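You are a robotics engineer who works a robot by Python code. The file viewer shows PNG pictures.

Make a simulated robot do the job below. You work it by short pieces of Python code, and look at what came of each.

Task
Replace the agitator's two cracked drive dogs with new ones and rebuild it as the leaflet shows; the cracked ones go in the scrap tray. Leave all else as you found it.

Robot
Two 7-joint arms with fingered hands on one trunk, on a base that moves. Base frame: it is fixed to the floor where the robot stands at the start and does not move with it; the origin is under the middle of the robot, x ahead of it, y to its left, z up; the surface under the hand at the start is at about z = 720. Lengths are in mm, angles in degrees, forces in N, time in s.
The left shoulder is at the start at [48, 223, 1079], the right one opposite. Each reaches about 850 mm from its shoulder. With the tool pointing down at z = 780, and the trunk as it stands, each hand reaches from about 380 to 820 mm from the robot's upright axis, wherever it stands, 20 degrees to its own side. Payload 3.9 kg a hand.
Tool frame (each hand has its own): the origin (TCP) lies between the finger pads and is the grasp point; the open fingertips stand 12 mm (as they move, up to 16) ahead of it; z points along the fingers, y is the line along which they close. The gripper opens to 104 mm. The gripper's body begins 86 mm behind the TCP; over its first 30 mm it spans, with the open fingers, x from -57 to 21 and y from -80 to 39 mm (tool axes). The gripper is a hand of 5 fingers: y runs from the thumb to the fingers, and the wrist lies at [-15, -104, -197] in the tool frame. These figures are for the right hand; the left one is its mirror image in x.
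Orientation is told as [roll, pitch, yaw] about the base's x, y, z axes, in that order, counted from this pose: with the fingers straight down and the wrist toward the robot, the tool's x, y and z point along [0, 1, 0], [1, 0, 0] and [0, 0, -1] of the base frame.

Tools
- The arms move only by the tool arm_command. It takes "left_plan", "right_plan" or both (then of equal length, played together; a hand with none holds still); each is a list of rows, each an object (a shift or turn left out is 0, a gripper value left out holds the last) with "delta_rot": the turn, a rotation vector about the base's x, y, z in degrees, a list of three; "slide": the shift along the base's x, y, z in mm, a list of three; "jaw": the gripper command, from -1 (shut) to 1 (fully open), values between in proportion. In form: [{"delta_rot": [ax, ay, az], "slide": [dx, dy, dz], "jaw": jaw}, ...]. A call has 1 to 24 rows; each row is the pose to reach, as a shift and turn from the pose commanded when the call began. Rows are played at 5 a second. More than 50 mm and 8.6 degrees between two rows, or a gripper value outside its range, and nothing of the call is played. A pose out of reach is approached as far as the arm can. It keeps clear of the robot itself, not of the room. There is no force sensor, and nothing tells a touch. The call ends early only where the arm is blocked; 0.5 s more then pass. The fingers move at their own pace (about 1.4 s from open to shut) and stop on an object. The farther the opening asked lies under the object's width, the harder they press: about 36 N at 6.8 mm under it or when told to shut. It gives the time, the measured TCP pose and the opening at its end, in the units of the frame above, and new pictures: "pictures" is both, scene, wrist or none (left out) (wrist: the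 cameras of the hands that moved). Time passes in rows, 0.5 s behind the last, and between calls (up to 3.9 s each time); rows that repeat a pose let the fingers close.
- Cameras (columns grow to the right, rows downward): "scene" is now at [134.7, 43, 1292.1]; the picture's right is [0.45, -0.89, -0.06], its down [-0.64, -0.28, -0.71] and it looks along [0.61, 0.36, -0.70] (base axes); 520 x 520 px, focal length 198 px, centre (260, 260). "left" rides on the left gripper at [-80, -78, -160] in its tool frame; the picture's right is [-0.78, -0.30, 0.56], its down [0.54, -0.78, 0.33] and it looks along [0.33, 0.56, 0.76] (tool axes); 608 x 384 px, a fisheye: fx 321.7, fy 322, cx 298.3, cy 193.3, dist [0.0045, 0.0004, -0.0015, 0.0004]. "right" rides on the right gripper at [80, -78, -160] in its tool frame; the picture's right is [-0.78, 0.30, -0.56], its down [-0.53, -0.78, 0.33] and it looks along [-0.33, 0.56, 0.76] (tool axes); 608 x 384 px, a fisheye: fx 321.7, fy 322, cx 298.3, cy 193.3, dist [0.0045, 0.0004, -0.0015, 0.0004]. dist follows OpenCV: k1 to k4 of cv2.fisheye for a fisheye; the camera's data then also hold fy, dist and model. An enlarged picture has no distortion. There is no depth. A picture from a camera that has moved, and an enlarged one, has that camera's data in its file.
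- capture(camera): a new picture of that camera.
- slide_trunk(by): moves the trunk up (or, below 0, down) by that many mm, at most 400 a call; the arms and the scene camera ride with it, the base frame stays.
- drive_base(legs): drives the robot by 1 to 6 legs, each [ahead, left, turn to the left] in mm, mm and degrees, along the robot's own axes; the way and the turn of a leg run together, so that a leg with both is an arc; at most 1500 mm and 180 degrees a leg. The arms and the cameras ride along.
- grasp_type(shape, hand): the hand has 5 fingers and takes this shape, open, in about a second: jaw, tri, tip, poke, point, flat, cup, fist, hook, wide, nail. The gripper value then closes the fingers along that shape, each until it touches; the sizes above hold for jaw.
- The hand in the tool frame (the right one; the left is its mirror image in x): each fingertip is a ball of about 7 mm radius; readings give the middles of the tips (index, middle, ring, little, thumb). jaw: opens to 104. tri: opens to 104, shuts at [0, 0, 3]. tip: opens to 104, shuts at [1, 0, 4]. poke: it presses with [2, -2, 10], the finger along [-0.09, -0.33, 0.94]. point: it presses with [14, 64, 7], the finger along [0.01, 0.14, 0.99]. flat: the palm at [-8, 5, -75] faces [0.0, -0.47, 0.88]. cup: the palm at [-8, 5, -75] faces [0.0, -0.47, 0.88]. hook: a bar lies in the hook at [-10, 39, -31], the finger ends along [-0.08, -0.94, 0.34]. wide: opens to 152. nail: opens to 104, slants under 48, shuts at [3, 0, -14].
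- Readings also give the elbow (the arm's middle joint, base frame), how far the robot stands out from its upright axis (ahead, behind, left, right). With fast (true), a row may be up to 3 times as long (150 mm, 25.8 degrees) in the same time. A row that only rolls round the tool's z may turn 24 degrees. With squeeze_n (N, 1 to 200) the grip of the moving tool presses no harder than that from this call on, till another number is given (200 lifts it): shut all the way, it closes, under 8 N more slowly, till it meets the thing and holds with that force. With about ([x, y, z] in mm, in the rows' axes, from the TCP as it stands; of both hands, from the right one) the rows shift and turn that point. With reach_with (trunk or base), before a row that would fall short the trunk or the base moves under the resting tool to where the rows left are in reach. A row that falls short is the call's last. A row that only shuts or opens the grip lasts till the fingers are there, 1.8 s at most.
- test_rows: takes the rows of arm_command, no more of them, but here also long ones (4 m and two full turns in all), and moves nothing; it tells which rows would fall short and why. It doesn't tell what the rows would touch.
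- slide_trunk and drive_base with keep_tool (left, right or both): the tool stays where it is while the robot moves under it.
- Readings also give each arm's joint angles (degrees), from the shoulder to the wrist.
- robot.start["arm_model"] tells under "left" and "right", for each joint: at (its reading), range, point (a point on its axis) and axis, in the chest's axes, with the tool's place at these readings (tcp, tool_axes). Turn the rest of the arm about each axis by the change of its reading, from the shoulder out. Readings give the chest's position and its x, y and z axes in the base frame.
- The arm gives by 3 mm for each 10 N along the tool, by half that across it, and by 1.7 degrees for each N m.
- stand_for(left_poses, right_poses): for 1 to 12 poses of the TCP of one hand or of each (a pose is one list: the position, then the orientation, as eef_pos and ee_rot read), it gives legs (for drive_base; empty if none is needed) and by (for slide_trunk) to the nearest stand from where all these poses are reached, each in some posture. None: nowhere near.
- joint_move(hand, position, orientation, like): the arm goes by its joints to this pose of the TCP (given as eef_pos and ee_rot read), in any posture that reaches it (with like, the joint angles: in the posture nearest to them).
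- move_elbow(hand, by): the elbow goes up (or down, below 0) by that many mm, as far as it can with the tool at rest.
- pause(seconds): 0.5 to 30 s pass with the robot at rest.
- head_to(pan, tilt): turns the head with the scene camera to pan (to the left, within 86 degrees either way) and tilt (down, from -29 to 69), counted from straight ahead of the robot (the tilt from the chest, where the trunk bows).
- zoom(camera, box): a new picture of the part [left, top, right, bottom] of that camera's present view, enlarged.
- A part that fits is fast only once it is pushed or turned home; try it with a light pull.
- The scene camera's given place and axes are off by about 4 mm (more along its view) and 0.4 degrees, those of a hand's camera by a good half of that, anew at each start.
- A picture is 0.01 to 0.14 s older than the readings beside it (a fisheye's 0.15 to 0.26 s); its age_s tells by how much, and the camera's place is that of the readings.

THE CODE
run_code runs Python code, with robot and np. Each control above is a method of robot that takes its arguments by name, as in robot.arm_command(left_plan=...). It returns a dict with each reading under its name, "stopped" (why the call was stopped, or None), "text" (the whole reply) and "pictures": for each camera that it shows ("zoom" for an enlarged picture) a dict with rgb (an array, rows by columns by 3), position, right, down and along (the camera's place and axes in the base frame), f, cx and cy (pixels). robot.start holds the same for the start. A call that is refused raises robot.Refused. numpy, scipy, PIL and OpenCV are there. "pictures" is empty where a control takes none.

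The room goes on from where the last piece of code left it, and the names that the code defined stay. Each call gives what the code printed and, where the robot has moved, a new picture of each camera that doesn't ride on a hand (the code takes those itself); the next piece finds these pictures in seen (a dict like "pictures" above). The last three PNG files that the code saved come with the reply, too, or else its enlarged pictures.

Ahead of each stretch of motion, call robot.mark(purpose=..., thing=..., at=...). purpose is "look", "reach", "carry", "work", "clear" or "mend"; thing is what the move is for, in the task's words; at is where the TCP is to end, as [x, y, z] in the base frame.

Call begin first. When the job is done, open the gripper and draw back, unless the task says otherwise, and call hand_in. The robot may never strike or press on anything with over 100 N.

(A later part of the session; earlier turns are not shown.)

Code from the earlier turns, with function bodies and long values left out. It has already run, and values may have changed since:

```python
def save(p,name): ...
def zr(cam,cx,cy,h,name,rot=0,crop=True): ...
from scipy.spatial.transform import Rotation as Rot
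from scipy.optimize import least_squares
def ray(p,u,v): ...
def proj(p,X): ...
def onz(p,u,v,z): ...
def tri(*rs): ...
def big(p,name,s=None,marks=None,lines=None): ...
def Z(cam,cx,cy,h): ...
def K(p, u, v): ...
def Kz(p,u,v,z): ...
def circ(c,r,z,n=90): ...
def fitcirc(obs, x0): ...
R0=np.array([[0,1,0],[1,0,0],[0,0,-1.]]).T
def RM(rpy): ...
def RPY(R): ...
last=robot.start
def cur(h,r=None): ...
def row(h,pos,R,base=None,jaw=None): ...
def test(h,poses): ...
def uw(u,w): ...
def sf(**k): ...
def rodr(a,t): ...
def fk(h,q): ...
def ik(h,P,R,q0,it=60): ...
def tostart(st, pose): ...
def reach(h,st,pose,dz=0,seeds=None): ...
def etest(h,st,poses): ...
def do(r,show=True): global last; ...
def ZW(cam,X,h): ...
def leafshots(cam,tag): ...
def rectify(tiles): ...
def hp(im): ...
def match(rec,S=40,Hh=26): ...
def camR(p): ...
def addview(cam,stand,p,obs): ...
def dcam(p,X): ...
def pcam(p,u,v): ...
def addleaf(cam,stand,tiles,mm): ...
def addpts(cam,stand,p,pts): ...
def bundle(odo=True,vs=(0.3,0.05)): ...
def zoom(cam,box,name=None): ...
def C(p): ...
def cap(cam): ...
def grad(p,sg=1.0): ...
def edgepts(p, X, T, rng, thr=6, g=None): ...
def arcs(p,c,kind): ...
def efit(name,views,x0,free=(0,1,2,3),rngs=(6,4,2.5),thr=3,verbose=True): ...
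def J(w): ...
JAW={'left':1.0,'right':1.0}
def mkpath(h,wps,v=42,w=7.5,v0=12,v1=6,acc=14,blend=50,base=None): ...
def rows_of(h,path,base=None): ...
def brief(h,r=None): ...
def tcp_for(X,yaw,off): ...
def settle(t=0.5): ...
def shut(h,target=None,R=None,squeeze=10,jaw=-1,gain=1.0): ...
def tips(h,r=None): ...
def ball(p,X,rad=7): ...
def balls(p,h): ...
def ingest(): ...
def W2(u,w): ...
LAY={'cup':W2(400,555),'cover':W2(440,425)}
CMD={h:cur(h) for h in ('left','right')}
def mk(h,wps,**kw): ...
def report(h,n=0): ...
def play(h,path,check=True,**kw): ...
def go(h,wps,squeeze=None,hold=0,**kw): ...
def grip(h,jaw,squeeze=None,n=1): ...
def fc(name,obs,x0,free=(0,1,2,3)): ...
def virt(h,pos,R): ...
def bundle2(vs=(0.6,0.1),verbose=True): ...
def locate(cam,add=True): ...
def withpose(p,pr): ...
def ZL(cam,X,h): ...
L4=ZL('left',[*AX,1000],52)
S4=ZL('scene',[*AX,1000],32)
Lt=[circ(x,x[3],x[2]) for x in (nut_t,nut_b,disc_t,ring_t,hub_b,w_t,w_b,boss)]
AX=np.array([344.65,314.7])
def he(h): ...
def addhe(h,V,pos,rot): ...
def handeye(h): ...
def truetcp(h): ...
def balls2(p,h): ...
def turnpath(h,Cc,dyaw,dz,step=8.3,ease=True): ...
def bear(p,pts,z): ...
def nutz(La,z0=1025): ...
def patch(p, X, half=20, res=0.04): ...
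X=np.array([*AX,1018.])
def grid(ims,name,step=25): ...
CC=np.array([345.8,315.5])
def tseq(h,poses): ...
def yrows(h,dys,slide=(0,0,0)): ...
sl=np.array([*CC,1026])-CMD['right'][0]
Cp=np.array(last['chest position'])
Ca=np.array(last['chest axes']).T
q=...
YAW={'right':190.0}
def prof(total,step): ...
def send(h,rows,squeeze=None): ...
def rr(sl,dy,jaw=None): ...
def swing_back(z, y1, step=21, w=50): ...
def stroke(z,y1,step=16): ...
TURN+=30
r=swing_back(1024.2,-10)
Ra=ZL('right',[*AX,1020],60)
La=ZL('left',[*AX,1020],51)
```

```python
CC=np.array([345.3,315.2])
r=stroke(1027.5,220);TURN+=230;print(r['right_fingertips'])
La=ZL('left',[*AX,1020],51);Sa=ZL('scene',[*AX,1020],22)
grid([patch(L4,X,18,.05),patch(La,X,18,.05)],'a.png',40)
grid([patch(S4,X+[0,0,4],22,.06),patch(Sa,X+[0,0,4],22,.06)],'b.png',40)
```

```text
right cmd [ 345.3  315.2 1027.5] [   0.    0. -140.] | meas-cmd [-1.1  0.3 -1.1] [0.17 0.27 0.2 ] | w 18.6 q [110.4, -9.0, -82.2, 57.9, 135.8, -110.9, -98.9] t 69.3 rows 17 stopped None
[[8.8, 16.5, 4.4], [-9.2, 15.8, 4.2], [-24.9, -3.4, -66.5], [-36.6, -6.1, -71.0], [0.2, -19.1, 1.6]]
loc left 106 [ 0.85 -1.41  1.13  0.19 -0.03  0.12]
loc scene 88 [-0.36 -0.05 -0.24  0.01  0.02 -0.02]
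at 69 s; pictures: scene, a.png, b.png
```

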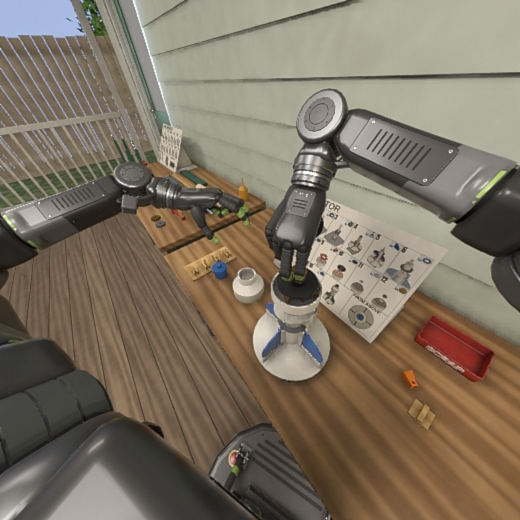

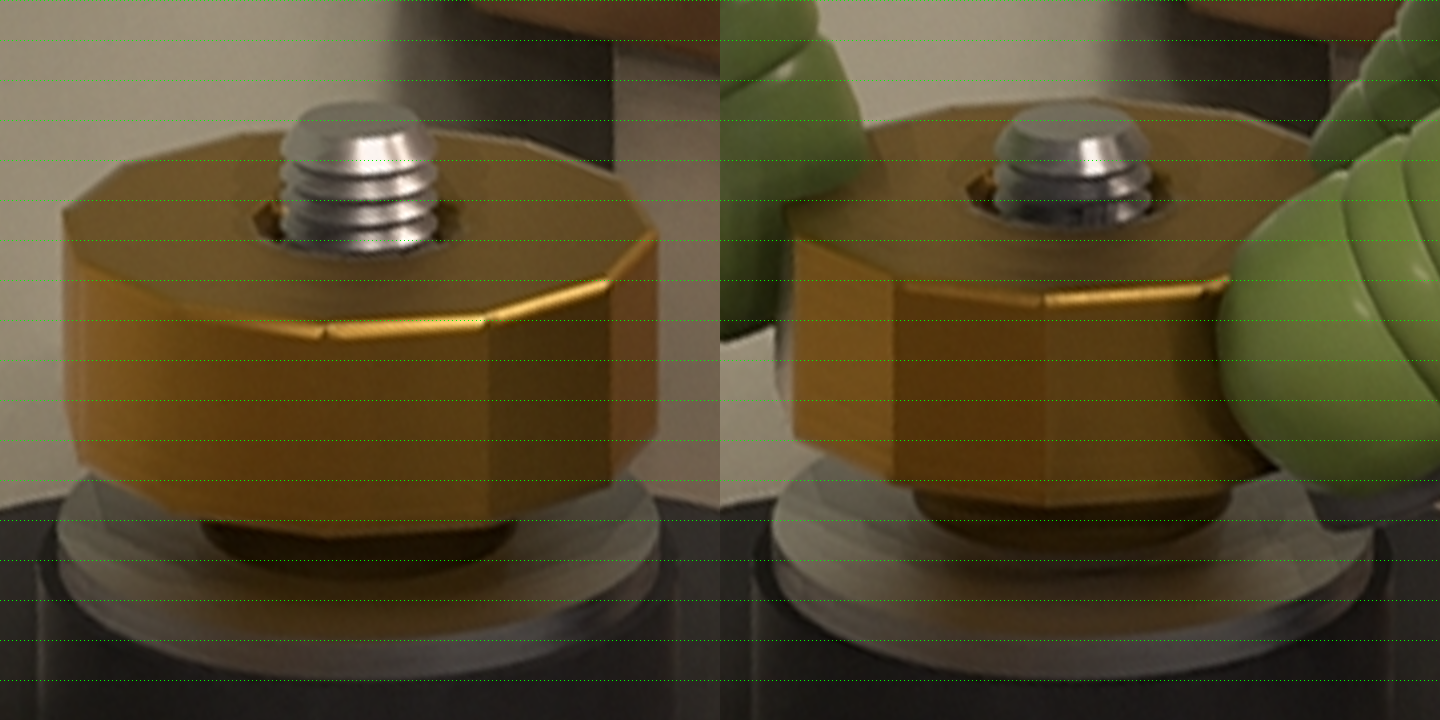

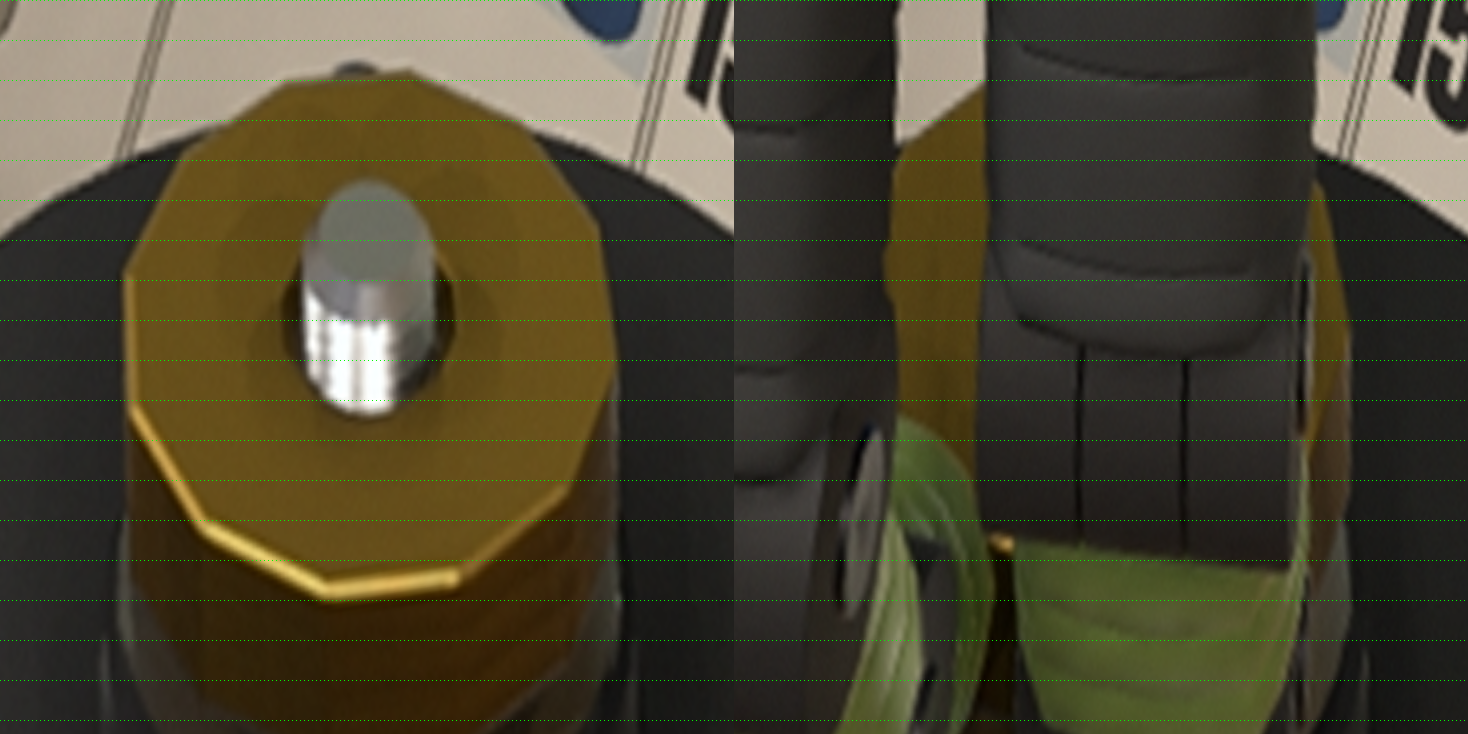

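```python
def nutrise(La,zc=1022):
    res=.05;half=22;im=patch(La,np.array([*AX,zc]),half,res).astype(float)
    r,g,b=im[...,0],im[...,1],im[...,2]
    m=(b<0.52*r)&(g<0.88*r)&(g>0.55*r)&(r>45)
    out=[]
    for x in (-6,-5,5,6):
        c=int((half+x)/res);col=m[:,c-3:c+4].mean(1)>0.6
        run=np.convolve(col,np.ones(30),'valid')>=29
        out.append(zc+half-res*np.argmax(run) if run.any() else np.nan)
    return np.array(out)
N0=nutrise(L4);print(N0,nutrise(La)-N0)
def cycle():
    global TURN,La
    rise=TURN/360*1.25
    swing_back(1023.4+rise,-10)
    stroke(1023.4+rise+3.8,220);TURN+=230
    La=ZL('left',[*AX,1022+rise],51)
    m=nutrise(La,1022+rise)-N0;pr=TURN/360*1.25;print('TURN',TURN,'pred',round(pr,2),'meas',m)
    return np.nanmedian(m)-pr
for i in range(3):
    d=cycle()
    if abs(d)>0.6: break
grid([patch(L4,X+[0,0,3],18,.05),patch(La,X+[0,0,3],18,.05)],'a.png',40)
```

```text
[1029.15 1029.25 1029.15 1043.9 ] [1.4  1.4  1.3  0.05]
right cmd [ 345.3   315.2  1024.98] [  0.   0. -10.] | meas-cmd [-2.3  -0.4   0.52] [-0.35 -0.24  0.3 ] | w 22.1 q [135.7, -14.6, -97.9, 83.9, 107.1, -108.4, 141.7] t 75.0 rows 17 stopped None
right cmd [ 345.3   315.2  1028.78] [   0.    0. -140.] | meas-cmd [-1.2   0.6  -0.28] [-0.1   0.43 -0.  ] | w 20.1 q [111.7, -9.0, -82.5, 57.6, 137.1, -111.1, -98.9] t 79.0 rows 17 stopped None
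loc left 106 [ 1.94 -0.49  2.05  0.08  0.1   0.08]
TURN 685 pred 2.38 meas [ 2.63  2.58 14.43  0.13]
right cmd [ 345.3   315.2  1025.78] [  0.   0. -10.] | meas-cmd [ 0.    0.5  -0.98] [-0.1   0.02  0.3 ] | w 19.2 q [133.6, -14.3, -96.4, 83.9, 105.1, -110.0, 142.1] t 84.9 rows 17 stopped None
right cmd [ 345.3   315.2  1029.58] [   0.    0. -140.] | meas-cmd [-2.7   1.1  -1.48] [ 0.33  0.54 -0.  ] | w 17.3 q [110.1, -9.2, -80.7, 57.7, 135.1, -111.3, -98.2] t 88.9 rows 17 stopped None
loc left 106 [ 1.51 -0.74 -0.03  0.    0.11 -0.02]
TURN 915 pred 3.18 meas [ 2.73  2.78  2.93 -1.32]
right cmd [ 345.3   315.2  1026.58] [  0.   0. -10.] | meas-cmd [-2.2   0.3   1.22] [ 0.1  -0.02 -0.  ] | w 19.8 q [136.0, -14.4, -98.0, 83.9, 107.5, -108.1, 141.8] t 94.2 rows 17 stopped None
right cmd [ 345.3   315.2  1030.38] [   0.    0. -140.] | meas-cmd [-1.9   0.7  -0.48] [-0.16  0.65  0.4 ] | w 17.1 q [112.1, -9.2, -82.7, 57.3, 137.6, -111.2, -99.3] t 98.1 rows 17 stopped None
loc left 106 [ 1.07 -0.74 -0.36  0.06  0.07 -0.07]
TURN 1145 pred 3.98 meas [ 3.68  3.68 13.08 -1.02]
at 98 s; pictures: scene, a.png
```

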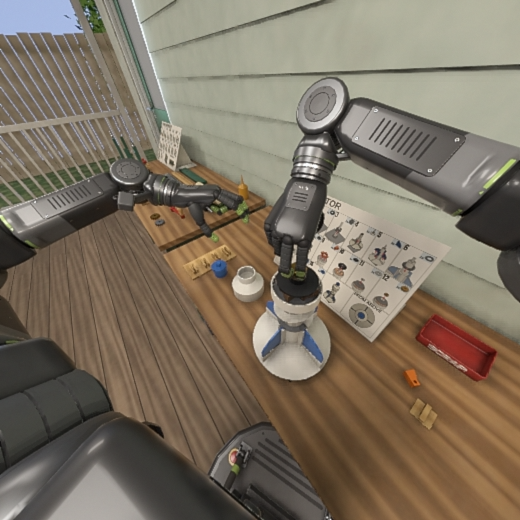

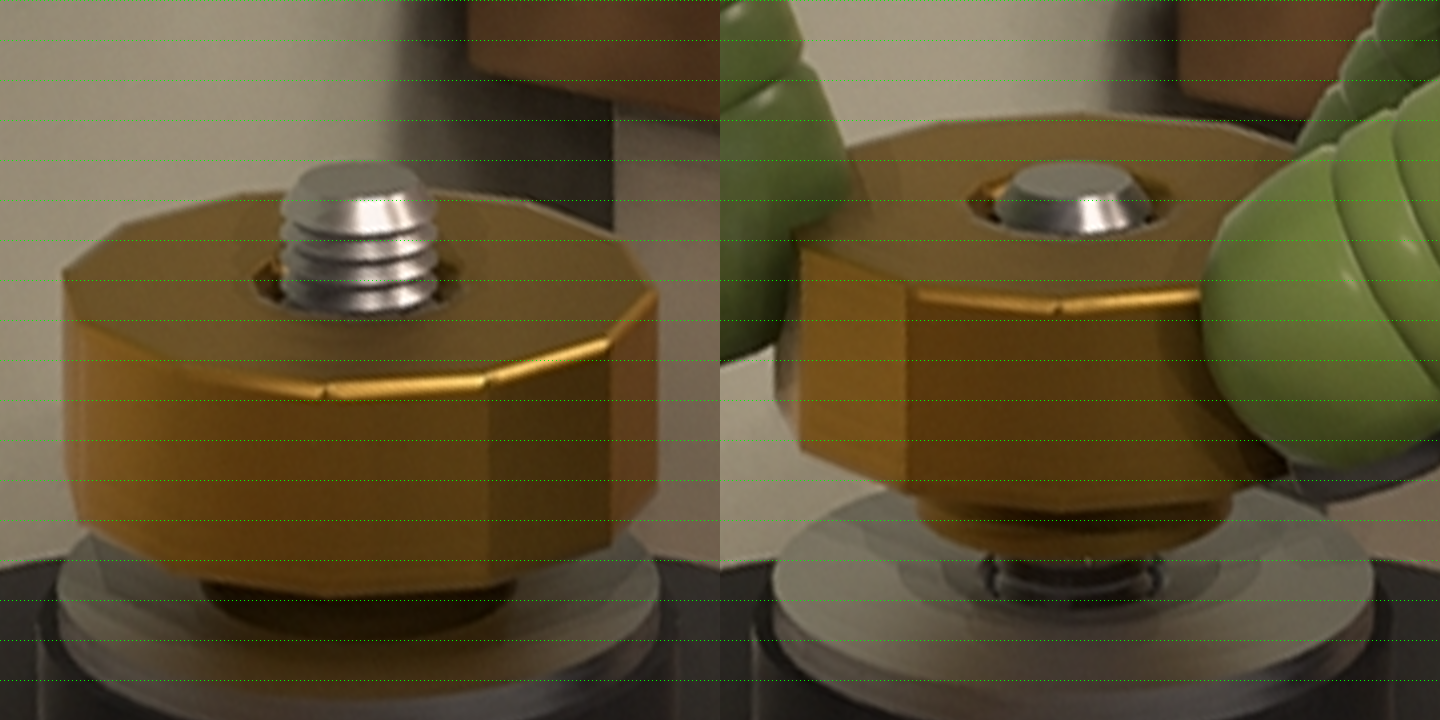

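```python
def nutrise(La,zc=1022):
    res=.05;half=22;im=patch(La,np.array([*AX,zc]),half,res).astype(float)
    r,g,b=im[...,0],im[...,1],im[...,2]
    m=(b<0.52*r)&(g<0.88*r)&(g>0.55*r)&(r>45)
    out=[]
    for x in (-6,-5,-4):
        c=int((half+x)/res);col=m[:,c-3:c+4].mean(1)>0.6
        run=np.convolve(col,np.ones(30),'valid')>=29
        out.append(zc+half-res*np.argmax(run) if run.any() else np.nan)
    return np.array(out)
N0=np.array([1029.15,1029.25,1029.3])-0.2
CC=np.array([345.7,315.1])
for i in range(3):
    d=cycle();print(last['right_fingertips'])
    if abs(d)>0.7: break
grid([patch(L4,X+[0,0,4],18,.05),patch(La,X+[0,0,4],18,.05)],'a.png',40)
```

```text
right cmd [ 345.7   315.1  1027.38] [  0.   0. -10.] | meas-cmd [-3.1   0.7   0.62] [-0.1   0.02  0.3 ] | w 25.8 q [134.2, -14.4, -96.6, 83.6, 105.7, -109.7, 141.8] t 103.4 rows 17 stopped None
right cmd [ 345.7   315.1  1031.18] [   0.    0. -140.] | meas-cmd [ 1.3  -0.9  -0.18] [-0.28  0.02  0.  ] | w 24.9 q [110.6, -9.3, -81.2, 57.4, 135.5, -112.0, -98.3] t 107.3 rows 17 stopped None
loc left 106 [ 1.37 -0.77  1.27  0.14  0.02  0.04]
TURN 1375 pred 4.77 meas [4.63 4.73 4.68]
[[9.1, 17.1, 2.3], [-9.2, 18.0, 3.1], [-25.0, -4.8, -65.5], [-36.5, -6.1, -70.5], [-0.3, -18.8, 1.1]]
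right cmd [ 345.7   315.1  1028.17] [  0.   0. -10.] | meas-cmd [-0.4   1.3  -0.27] [-0.05 -0.3   0.3 ] | w 20.2 q [135.9, -14.6, -97.7, 83.5, 107.0, -108.6, 141.4] t 113.1 rows 17 stopped None
right cmd [ 345.7   315.1  1031.97] [   0.    0. -140.] | meas-cmd [-0.5  -1.1   1.83] [-0.13  0.15  0.1 ] | w 18.8 q [110.8, -9.6, -80.8, 56.9, 135.5, -112.4, -98.3] t 117.0 rows 17 stopped None
loc left 106 [ 1.01 -2.24  1.83  0.16 -0.08  0.03]
TURN 1605 pred 5.57 meas [9.32 9.37 9.52]
[[8.7, 14.7, 4.1], [-8.7, 17.3, 3.6], [-25.6, -4.4, -65.5], [-37.4, -6.1, -70.5], [-1.5, -18.4, 2.2]]
at 117 s; pictures: scene, a.png
```

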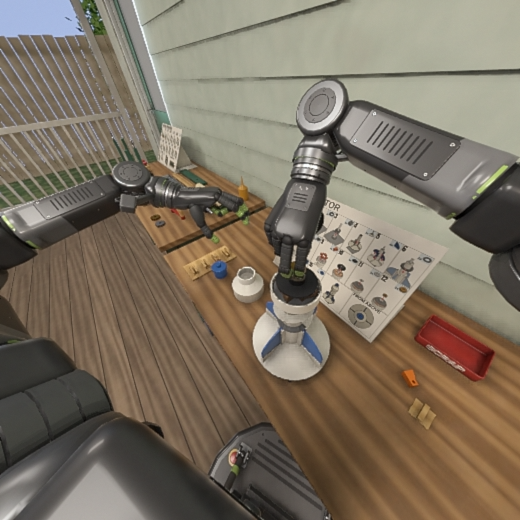

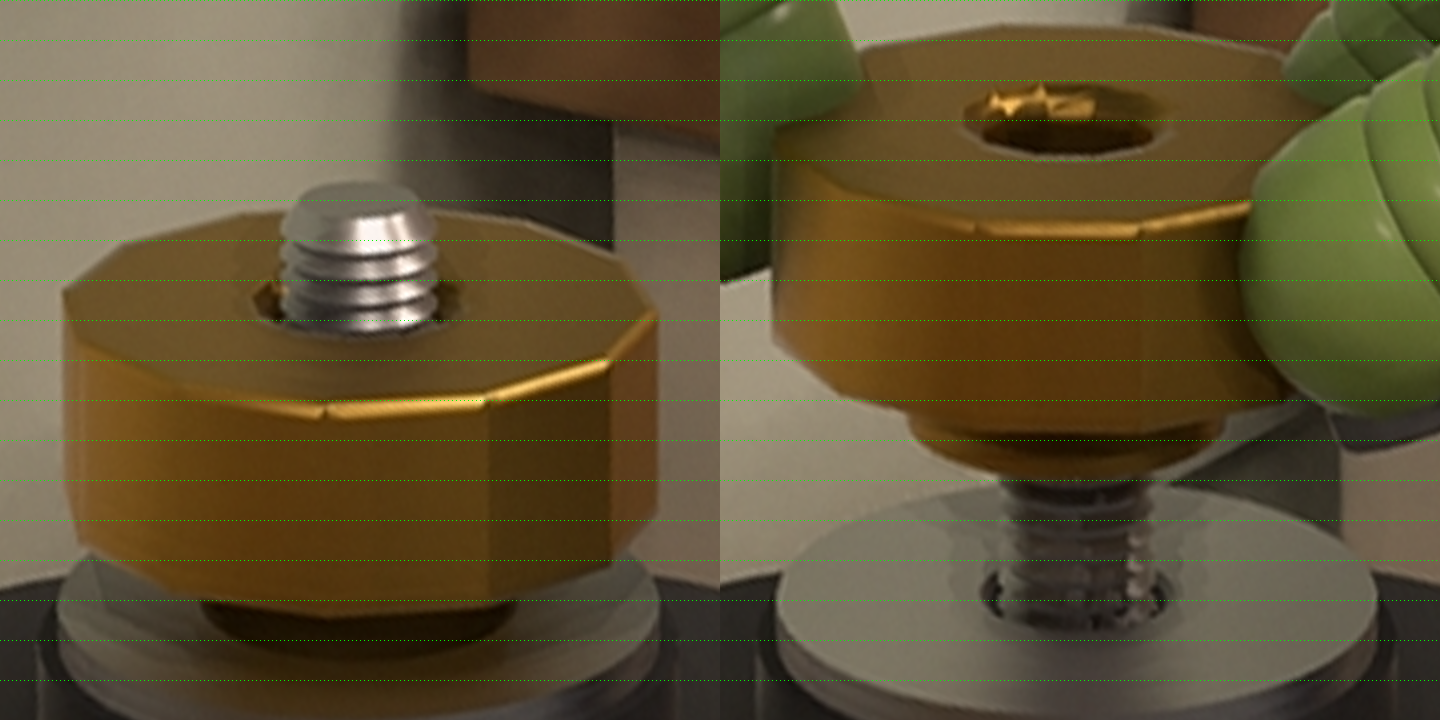

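```python
NutTCPz=CMD['right'][0][2];print(last['right_eef_pos'])
LAY['nut']=np.array([625,45.]);YN=70
robot.mark(purpose='carry',thing='nut',at=[*LAY['nut'],734])
r=go('right',[dict(p=CMD['right'][0]+[0,0,24])],v=8,v0=4,v1=8,acc=5)
La=ZL('left',[*AX,1030],51);big(La,'a.png');StudL=La
Ra=ZW('right',CMD['right'][0]+[0,0,-5],60);big(C(Ra),'b.png');NutHeld=Ra
```

```text
[345.2, 314.0, 1033.8]
right cmd [ 345.7   315.1  1055.97] [   0.    0. -140.] | meas-cmd [-1.    0.1   0.33] [-0.06  0.08  0.1 ] | w 18.7 q [116.5, -10.4, -84.6, 53.6, 141.7, -113.0, -100.2] t 118.3 rows 4 stopped None
loc left 106 [ 1.15 -1.72  1.28  0.06  0.01  0.02]
at 118 s; pictures: scene, a.png, b.png
```

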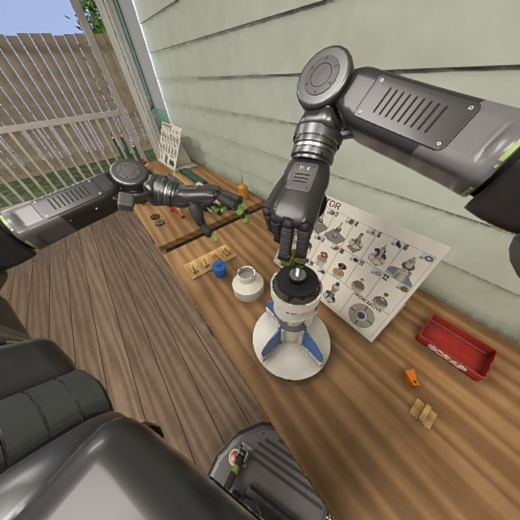

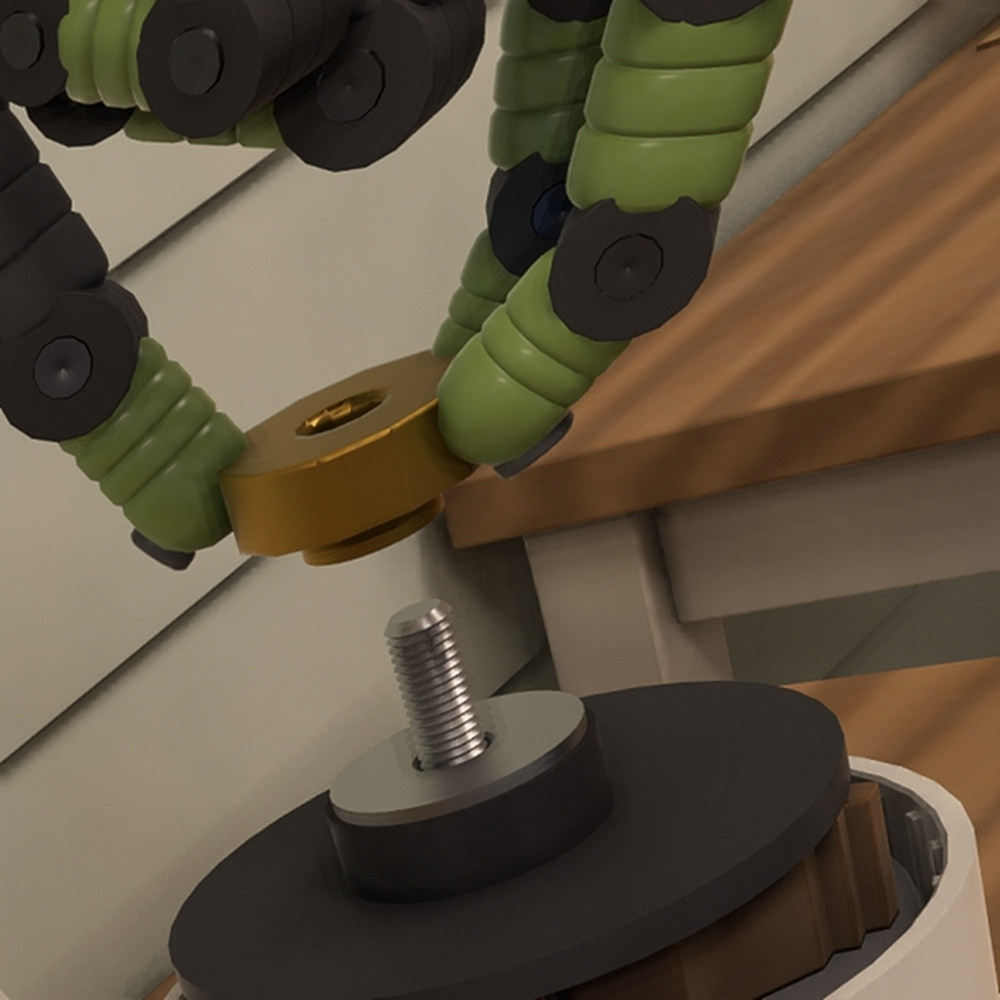

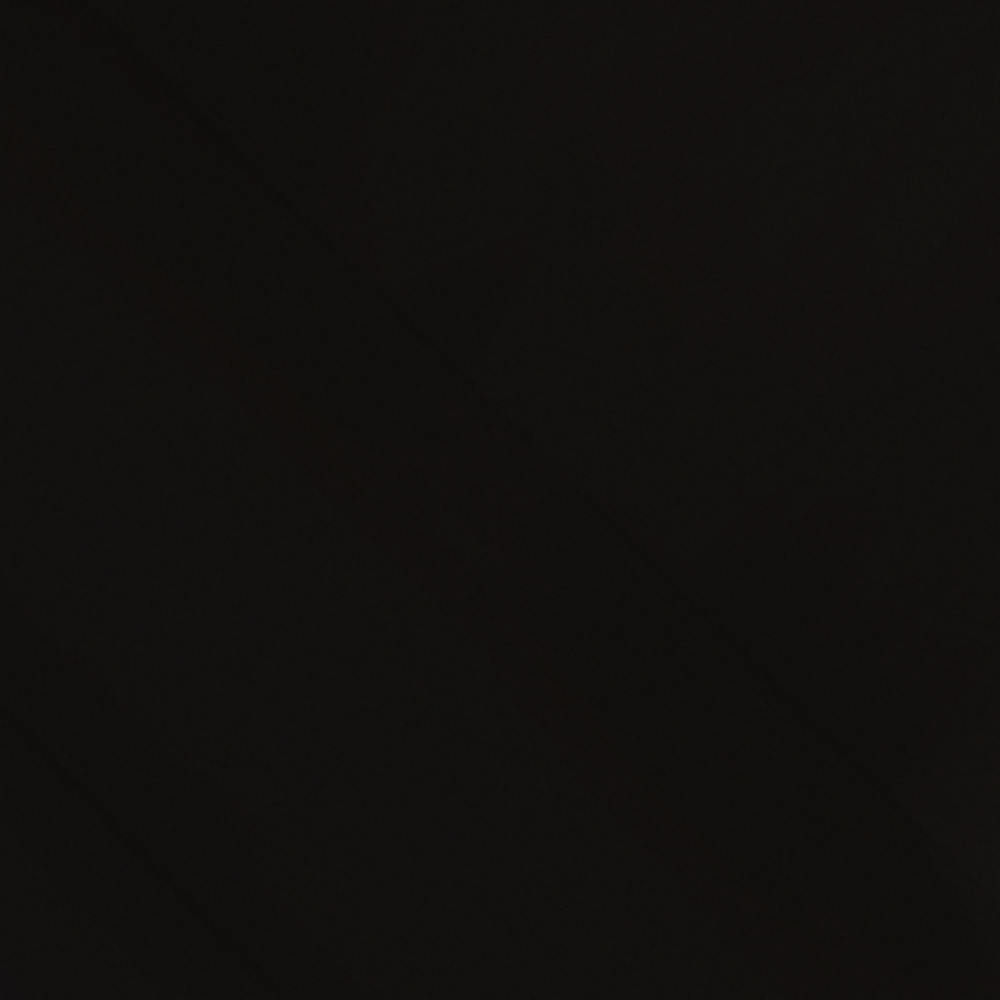

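```python
p0=CMD['right'][0];c=LAY['nut'];m=p0[:2]+0.5*(c-p0[:2])
r=go('right',[dict(p=[*m,1040],yaw=150,b=90),dict(p=[*c,830],yaw=YN,b=50),dict(p=[*c,746])],v0=10,v1=5,acc=10,w=8.2,v=45)
he('right');print(r['right_elbow'])
Ra=ZW('right',CMD['right'][0]+[0,0,-5],60);big(C(Ra),'a.png');NutHeld=Ra
Sa=ZL('scene',[*c,735],22);big(Sa,'b.png')
```

```text
right cmd [625.  45. 746.] [ 0.  0. 70.] | meas-cmd [-0.4  0.9  1. ] [-0.16 -0.15  0.1 ] | w 19.3 q [101.2, 77.3, -123.8, 124.2, 47.9, -32.5, 39.1] t 124.0 rows 23 stopped None
[593.3, -331.6, 1077.4]
loc scene 127 [ 0.13  0.15  0.05 -0.03 -0.01  0.01]
at 124 s; pictures: scene, a.png, b.png
```

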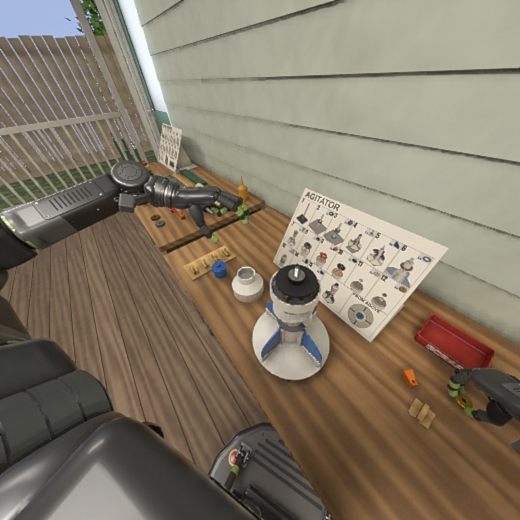

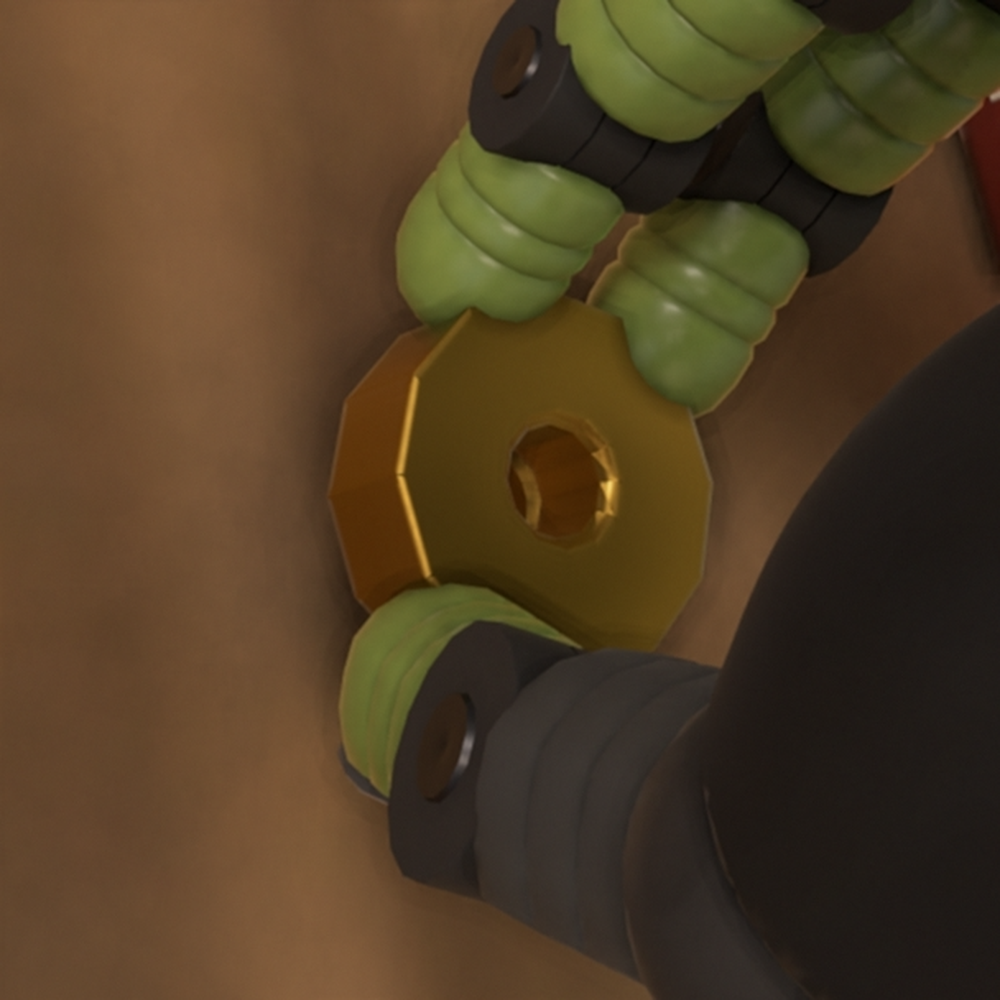

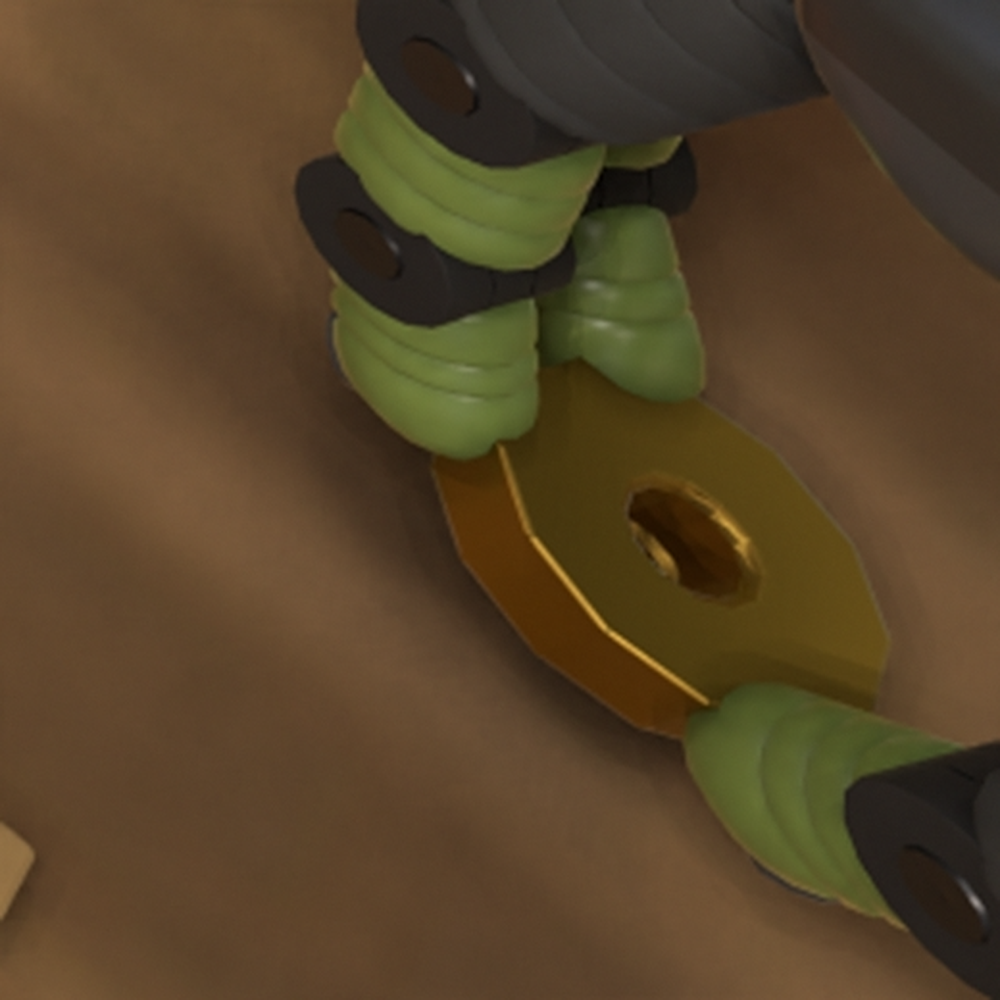

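```python
def intool(p,h='right'):
    t,Rm=handeye(h)
    # tool frame re-expressed like the base frame at yaw 0 (x ahead = tool y, y left = tool x, z up)
    return withpose(p,(R0@t,R0@Rm))
def pnp(obs,x0,prior=None):
    # obs: list of (p,[(modelXYZ,(u,v))...]); x = pos(3), rotvec deg(3)
    def res(x):
        Q=Rot.from_euler('zyx',[x[5],x[4],x[3]],degrees=True).as_matrix();out=[]
        for p,L in obs:
            M=np.array([m for m,uv in L]);uv=np.array([uv for m,uv in L])
            out.append((proj(p,x[:3]+M@Q.T)*1000/p['rgb'].shape[1]-uv).ravel()/2)
        if prior is not None: out.append((x-np.array(x0))/np.array(prior))
        return np.concatenate(out)
    s=least_squares(res,np.array(x0,float),loss='soft_l1');sd=np.sqrt(np.diag(np.linalg.pinv(s.jac.T@s.jac)))
    print('pose',s.x,'sd',sd,'maxres px',(2*np.abs(s.fun).max()).round(1));return s.x
def nv(k,z,R=15.0): a=np.radians(30*k);return [R*np.cos(a),R*np.sin(a),z]
pt=intool(NutHeld)
for uv in [(472,309),(416,377),(402,474),(432,580),(712,487),(566,297)]:
    Xx=Kz(pt,*uv,0);print(Xx,np.degrees(np.arctan2(Xx[1],Xx[0])),np.hypot(*Xx[:2]))
```

```text
[8.68 9.31 0.  ] 46.98658658885972 12.7305792394633
[ 1.24 11.65  0.  ] 83.90179348378395 11.712134189585813
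[-6.11  9.87  0.  ] 121.76612359410899 11.614279024936971
[-12.12   4.59   0.  ] 159.267840833022 12.959607750689443
[  6.54 -16.     0.  ] -67.76146830141167 17.288332755713977
[14.08  2.01  0.  ] 8.136003636599956 14.22031728911461
at 124 s; pictures: none, as the robot has not moved
```

```python
L=[(nv(0,0),(566,297)),(nv(1,0),(472,309)),(nv(2,0),(416,377)),(nv(3,0),(402,474)),(nv(4,0),(432,580)),(nv(-3,0),(712,487)),(nv(1,-9.8),(398,337)),(nv(2,-9.8),(343,402)),(nv(3,-9.8),(330,495)),(nv(4,-9.8),(352,590)),([0,0,0],(564,483))]
x=pnp([(pt,L)],[0,0,0,0,0,20],prior=[3,3,3,10,10,20])
```

```text
pose [-0.38 -2.55  1.01  3.82  1.28 26.77] sd [0.53 0.51 1.09 0.72 0.77 0.41] maxres px 17.6
at 124 s; pictures: none, as the robot has not moved
```

```python
r=go('right',[dict(p=[*LAY['nut'],733.8])],v=5,v0=5,v1=2,acc=4)
robot.mark(purpose='clear',thing='nut',at=[*LAY['nut'],790])
r=grip('right',J(42))
Ra=ZW('right',CMD['right'][0]+[0,0,-5],60);big(C(Ra),'a.png')
YD=55;pd=np.array([345.2,314.9,1009.2])
robot.mark(purpose='reach',thing='disc with washer',at=pd.tolist())
p0=CMD['right'][0];m=p0[:2]+0.5*(pd[:2]-p0[:2])
r=go('right',[dict(p=p0+[0,0,70],b=45,jaw=J(52)),dict(p=[*m,1050],yaw=YD,b=90),dict(p=pd+[0,0,62],b=30),dict(p=pd+[0,0,26])],v0=8,v1=3,acc=10,v=45,hold=1)
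he('right');P,R=truetcp('right');print(P,RPY(R),P-CMD['right'][0])
Ra=ZL('right',[*AX,1010],70);La=ZL('left',[*AX,1020],51)
big(Ra,'b.png',lines=[Lt[2],Lt[5]]+balls2(Ra,'right'));big(La,'c.png',lines=[Lt[2],Lt[5]]+balls2(La,'right'))
```

```text
right cmd [625.   45.  733.8] [ 0.  0. 70.] | meas-cmd [-0.4 -0.1  1.2] [-0.1  -0.28  0.1 ] | w 18.3 q [99.0, 76.6, -123.7, 123.1, 45.1, -31.2, 41.1] t 124.9 rows 3 stopped None
right cmd [625.   45.  733.8] [ 0.  0. 70.] | meas-cmd [-1.  -0.4  1.4] [-0.16 -0.15  0.1 ] | w 42.9 q [99.0, 76.6, -123.7, 123.1, 45.0, -31.2, 41.2] t 126.7 rows 0 stopped None
  tips [[9.2, 27.8, 3.5], [-9.0, 28.3, 4.5], [-25.1, -6.0, -56.9], [-37.3, -7.6, -62.8], [-0.3, -29.5, 2.3]]
right cmd [ 345.2  314.9 1035.2] [ 0.  0. 55.] | meas-cmd [ 1.  -0.1  0.3] [-0.42 -0.07  0.1 ] | w 51.5 q [133.4, 5.1, -92.6, 108.5, 87.2, -79.8, 92.7] t 131.2 rows 18 stopped None
loc right 69 [-0.42  0.25 -0.16 -0.1   0.12  0.  ]
[ 344.85  314.27 1034.85] [-0.32  0.21 55.1 ] [-0.35 -0.63 -0.35]
loc left 106 [ 1.57 -1.02  0.81  0.08  0.04 -0.  ]
at 131 s; pictures: scene, a.png, b.png, c.png
```

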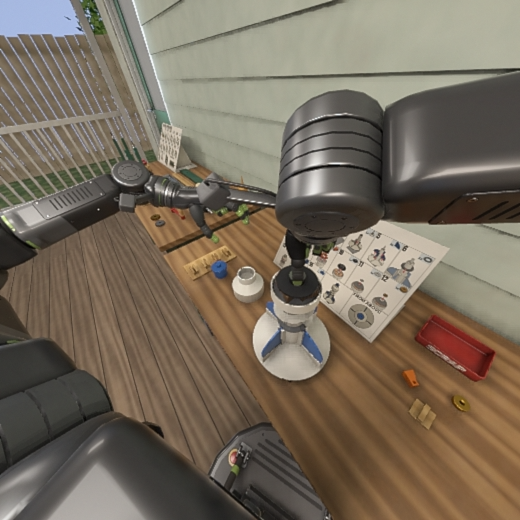

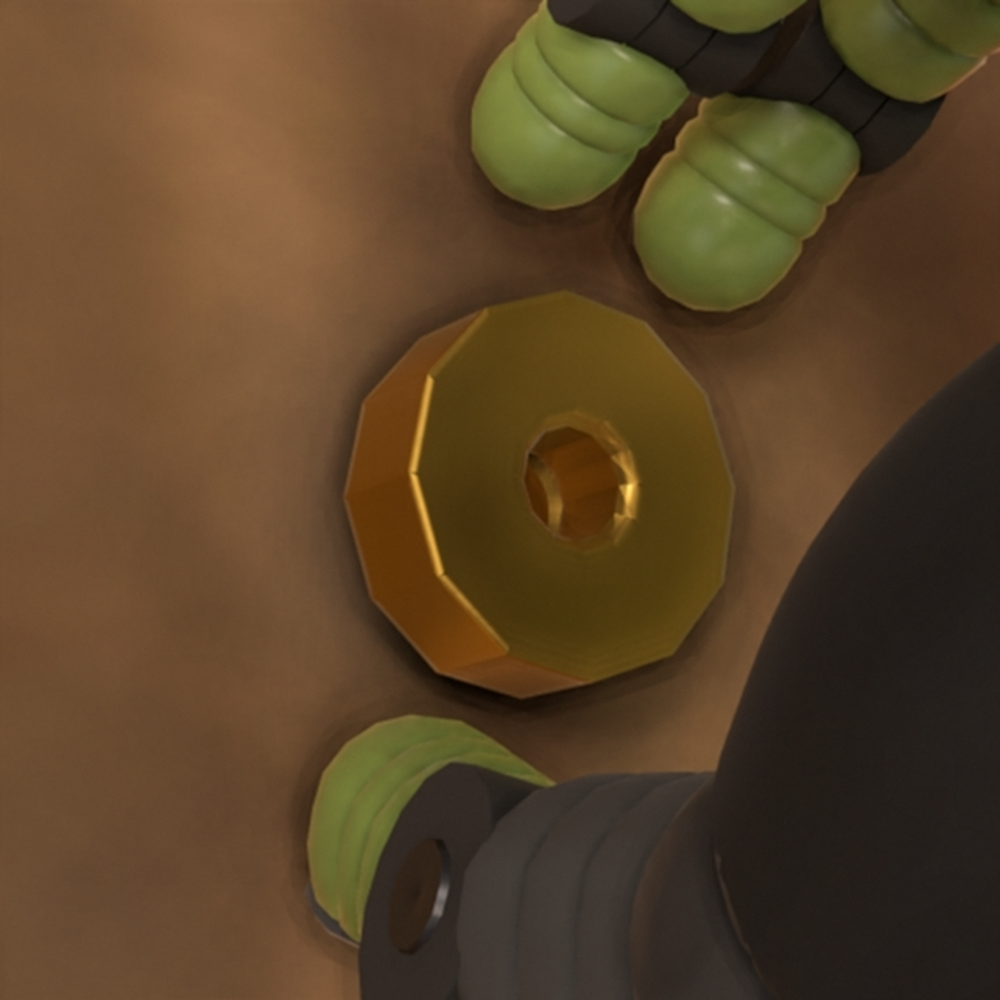

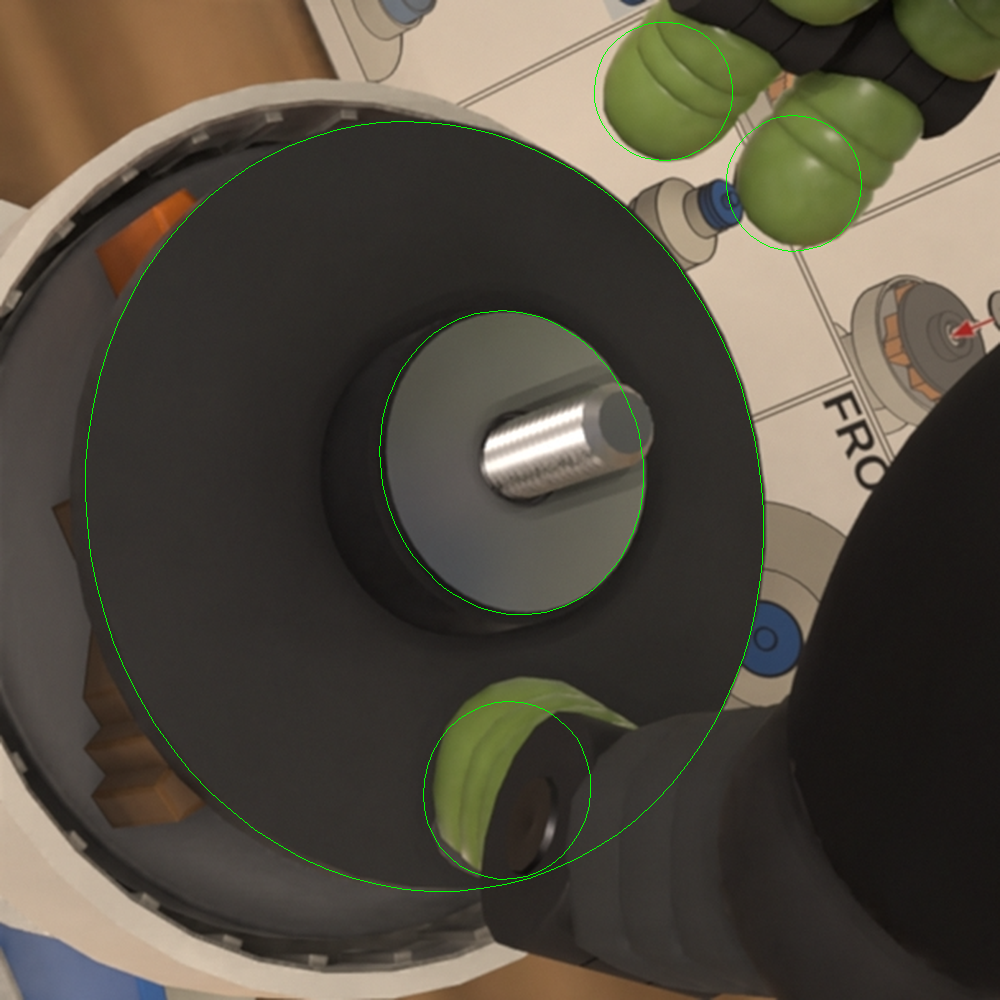

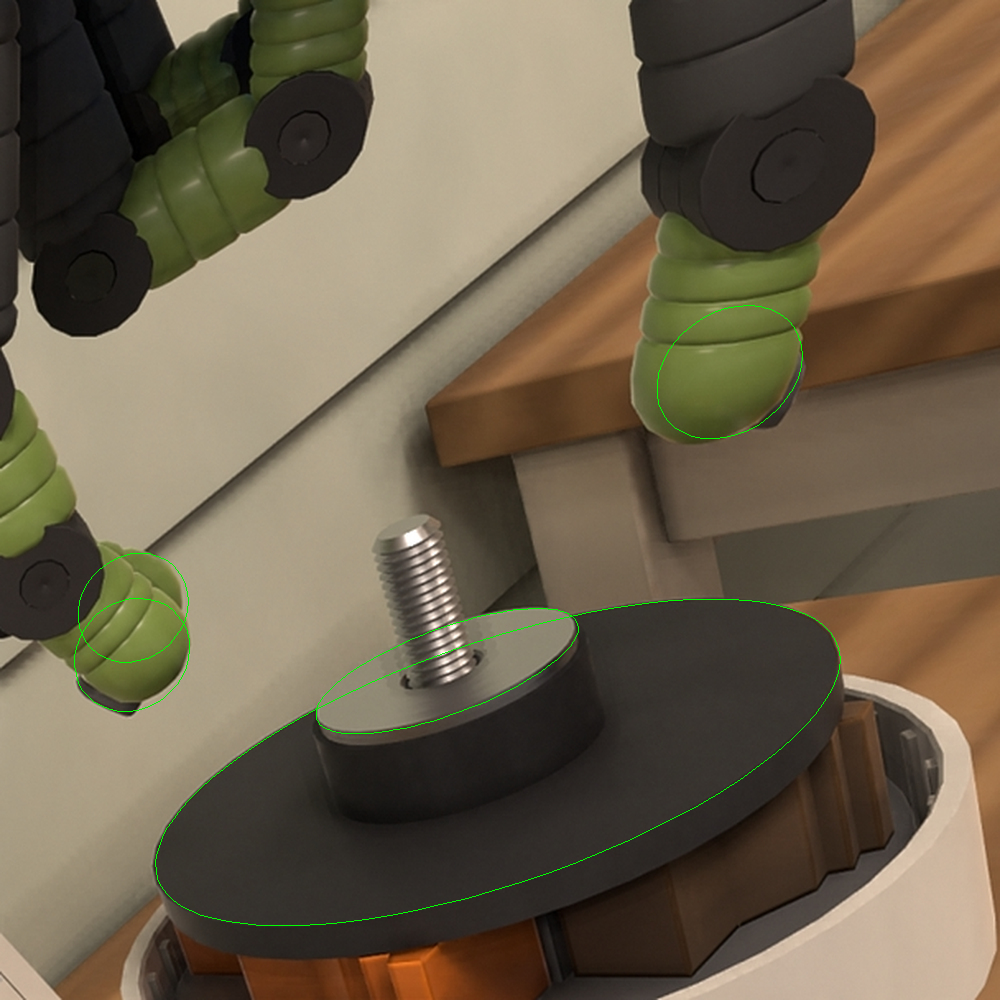

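```python
pd=np.array([345.0,315.0,1009.5])
r=go('right',[dict(p=pd,jaw=J(42))],v=10,v0=8,v1=2,acc=5)
r=grip('right',-1,squeeze=9,n=3);he('right')
P,R=truetcp('right');print(P,RPY(R),P-CMD['right'][0]);G_disc=(CMD['right'],(P,R))
Ra=ZL('right',[*AX,1008],80);La=ZL('left',[*AX,1010],51);DiscRef=Ra
big(Ra,'a.png',lines=[Lt[2],Lt[5]]);big(La,'b.png',lines=[Lt[2],Lt[5]])
```

```text
right cmd [ 345.   315.  1009.5] [ 0.  0. 55.] | meas-cmd [-1.5 -2.1  0. ] [-0.39 -0.21  0.1 ] | w 41.1 q [132.3, 4.2, -95.3, 110.6, 84.6, -77.8, 96.0] t 132.4 rows 4 stopped None
right cmd [ 345.   315.  1009.5] [ 0.  0. 55.] | meas-cmd [-1.2 -2.   0.2] [-0.42 -0.07  0.1 ] | w 24.6 q [132.3, 4.2, -95.2, 110.6, 84.6, -77.8, 96.0] t 134.2 rows 0 stopped None
  tips [[8.4, 19.5, 3.8], [-9.0, 19.7, 3.5], [-25.6, -6.8, -61.0], [-35.7, -7.1, -66.4], [0.9, -20.2, 2.5]]
loc right 65 [-0.96 -0.38  0.51  0.04 -0.13  0.  ]
[ 343.51  312.9  1010.11] [-0.26  0.24 55.12] [-1.49 -2.1   0.61]
loc left 106 [ 1.56 -1.15  0.82  0.08  0.04 -0.  ]
at 134 s; pictures: scene, a.png, b.png
```

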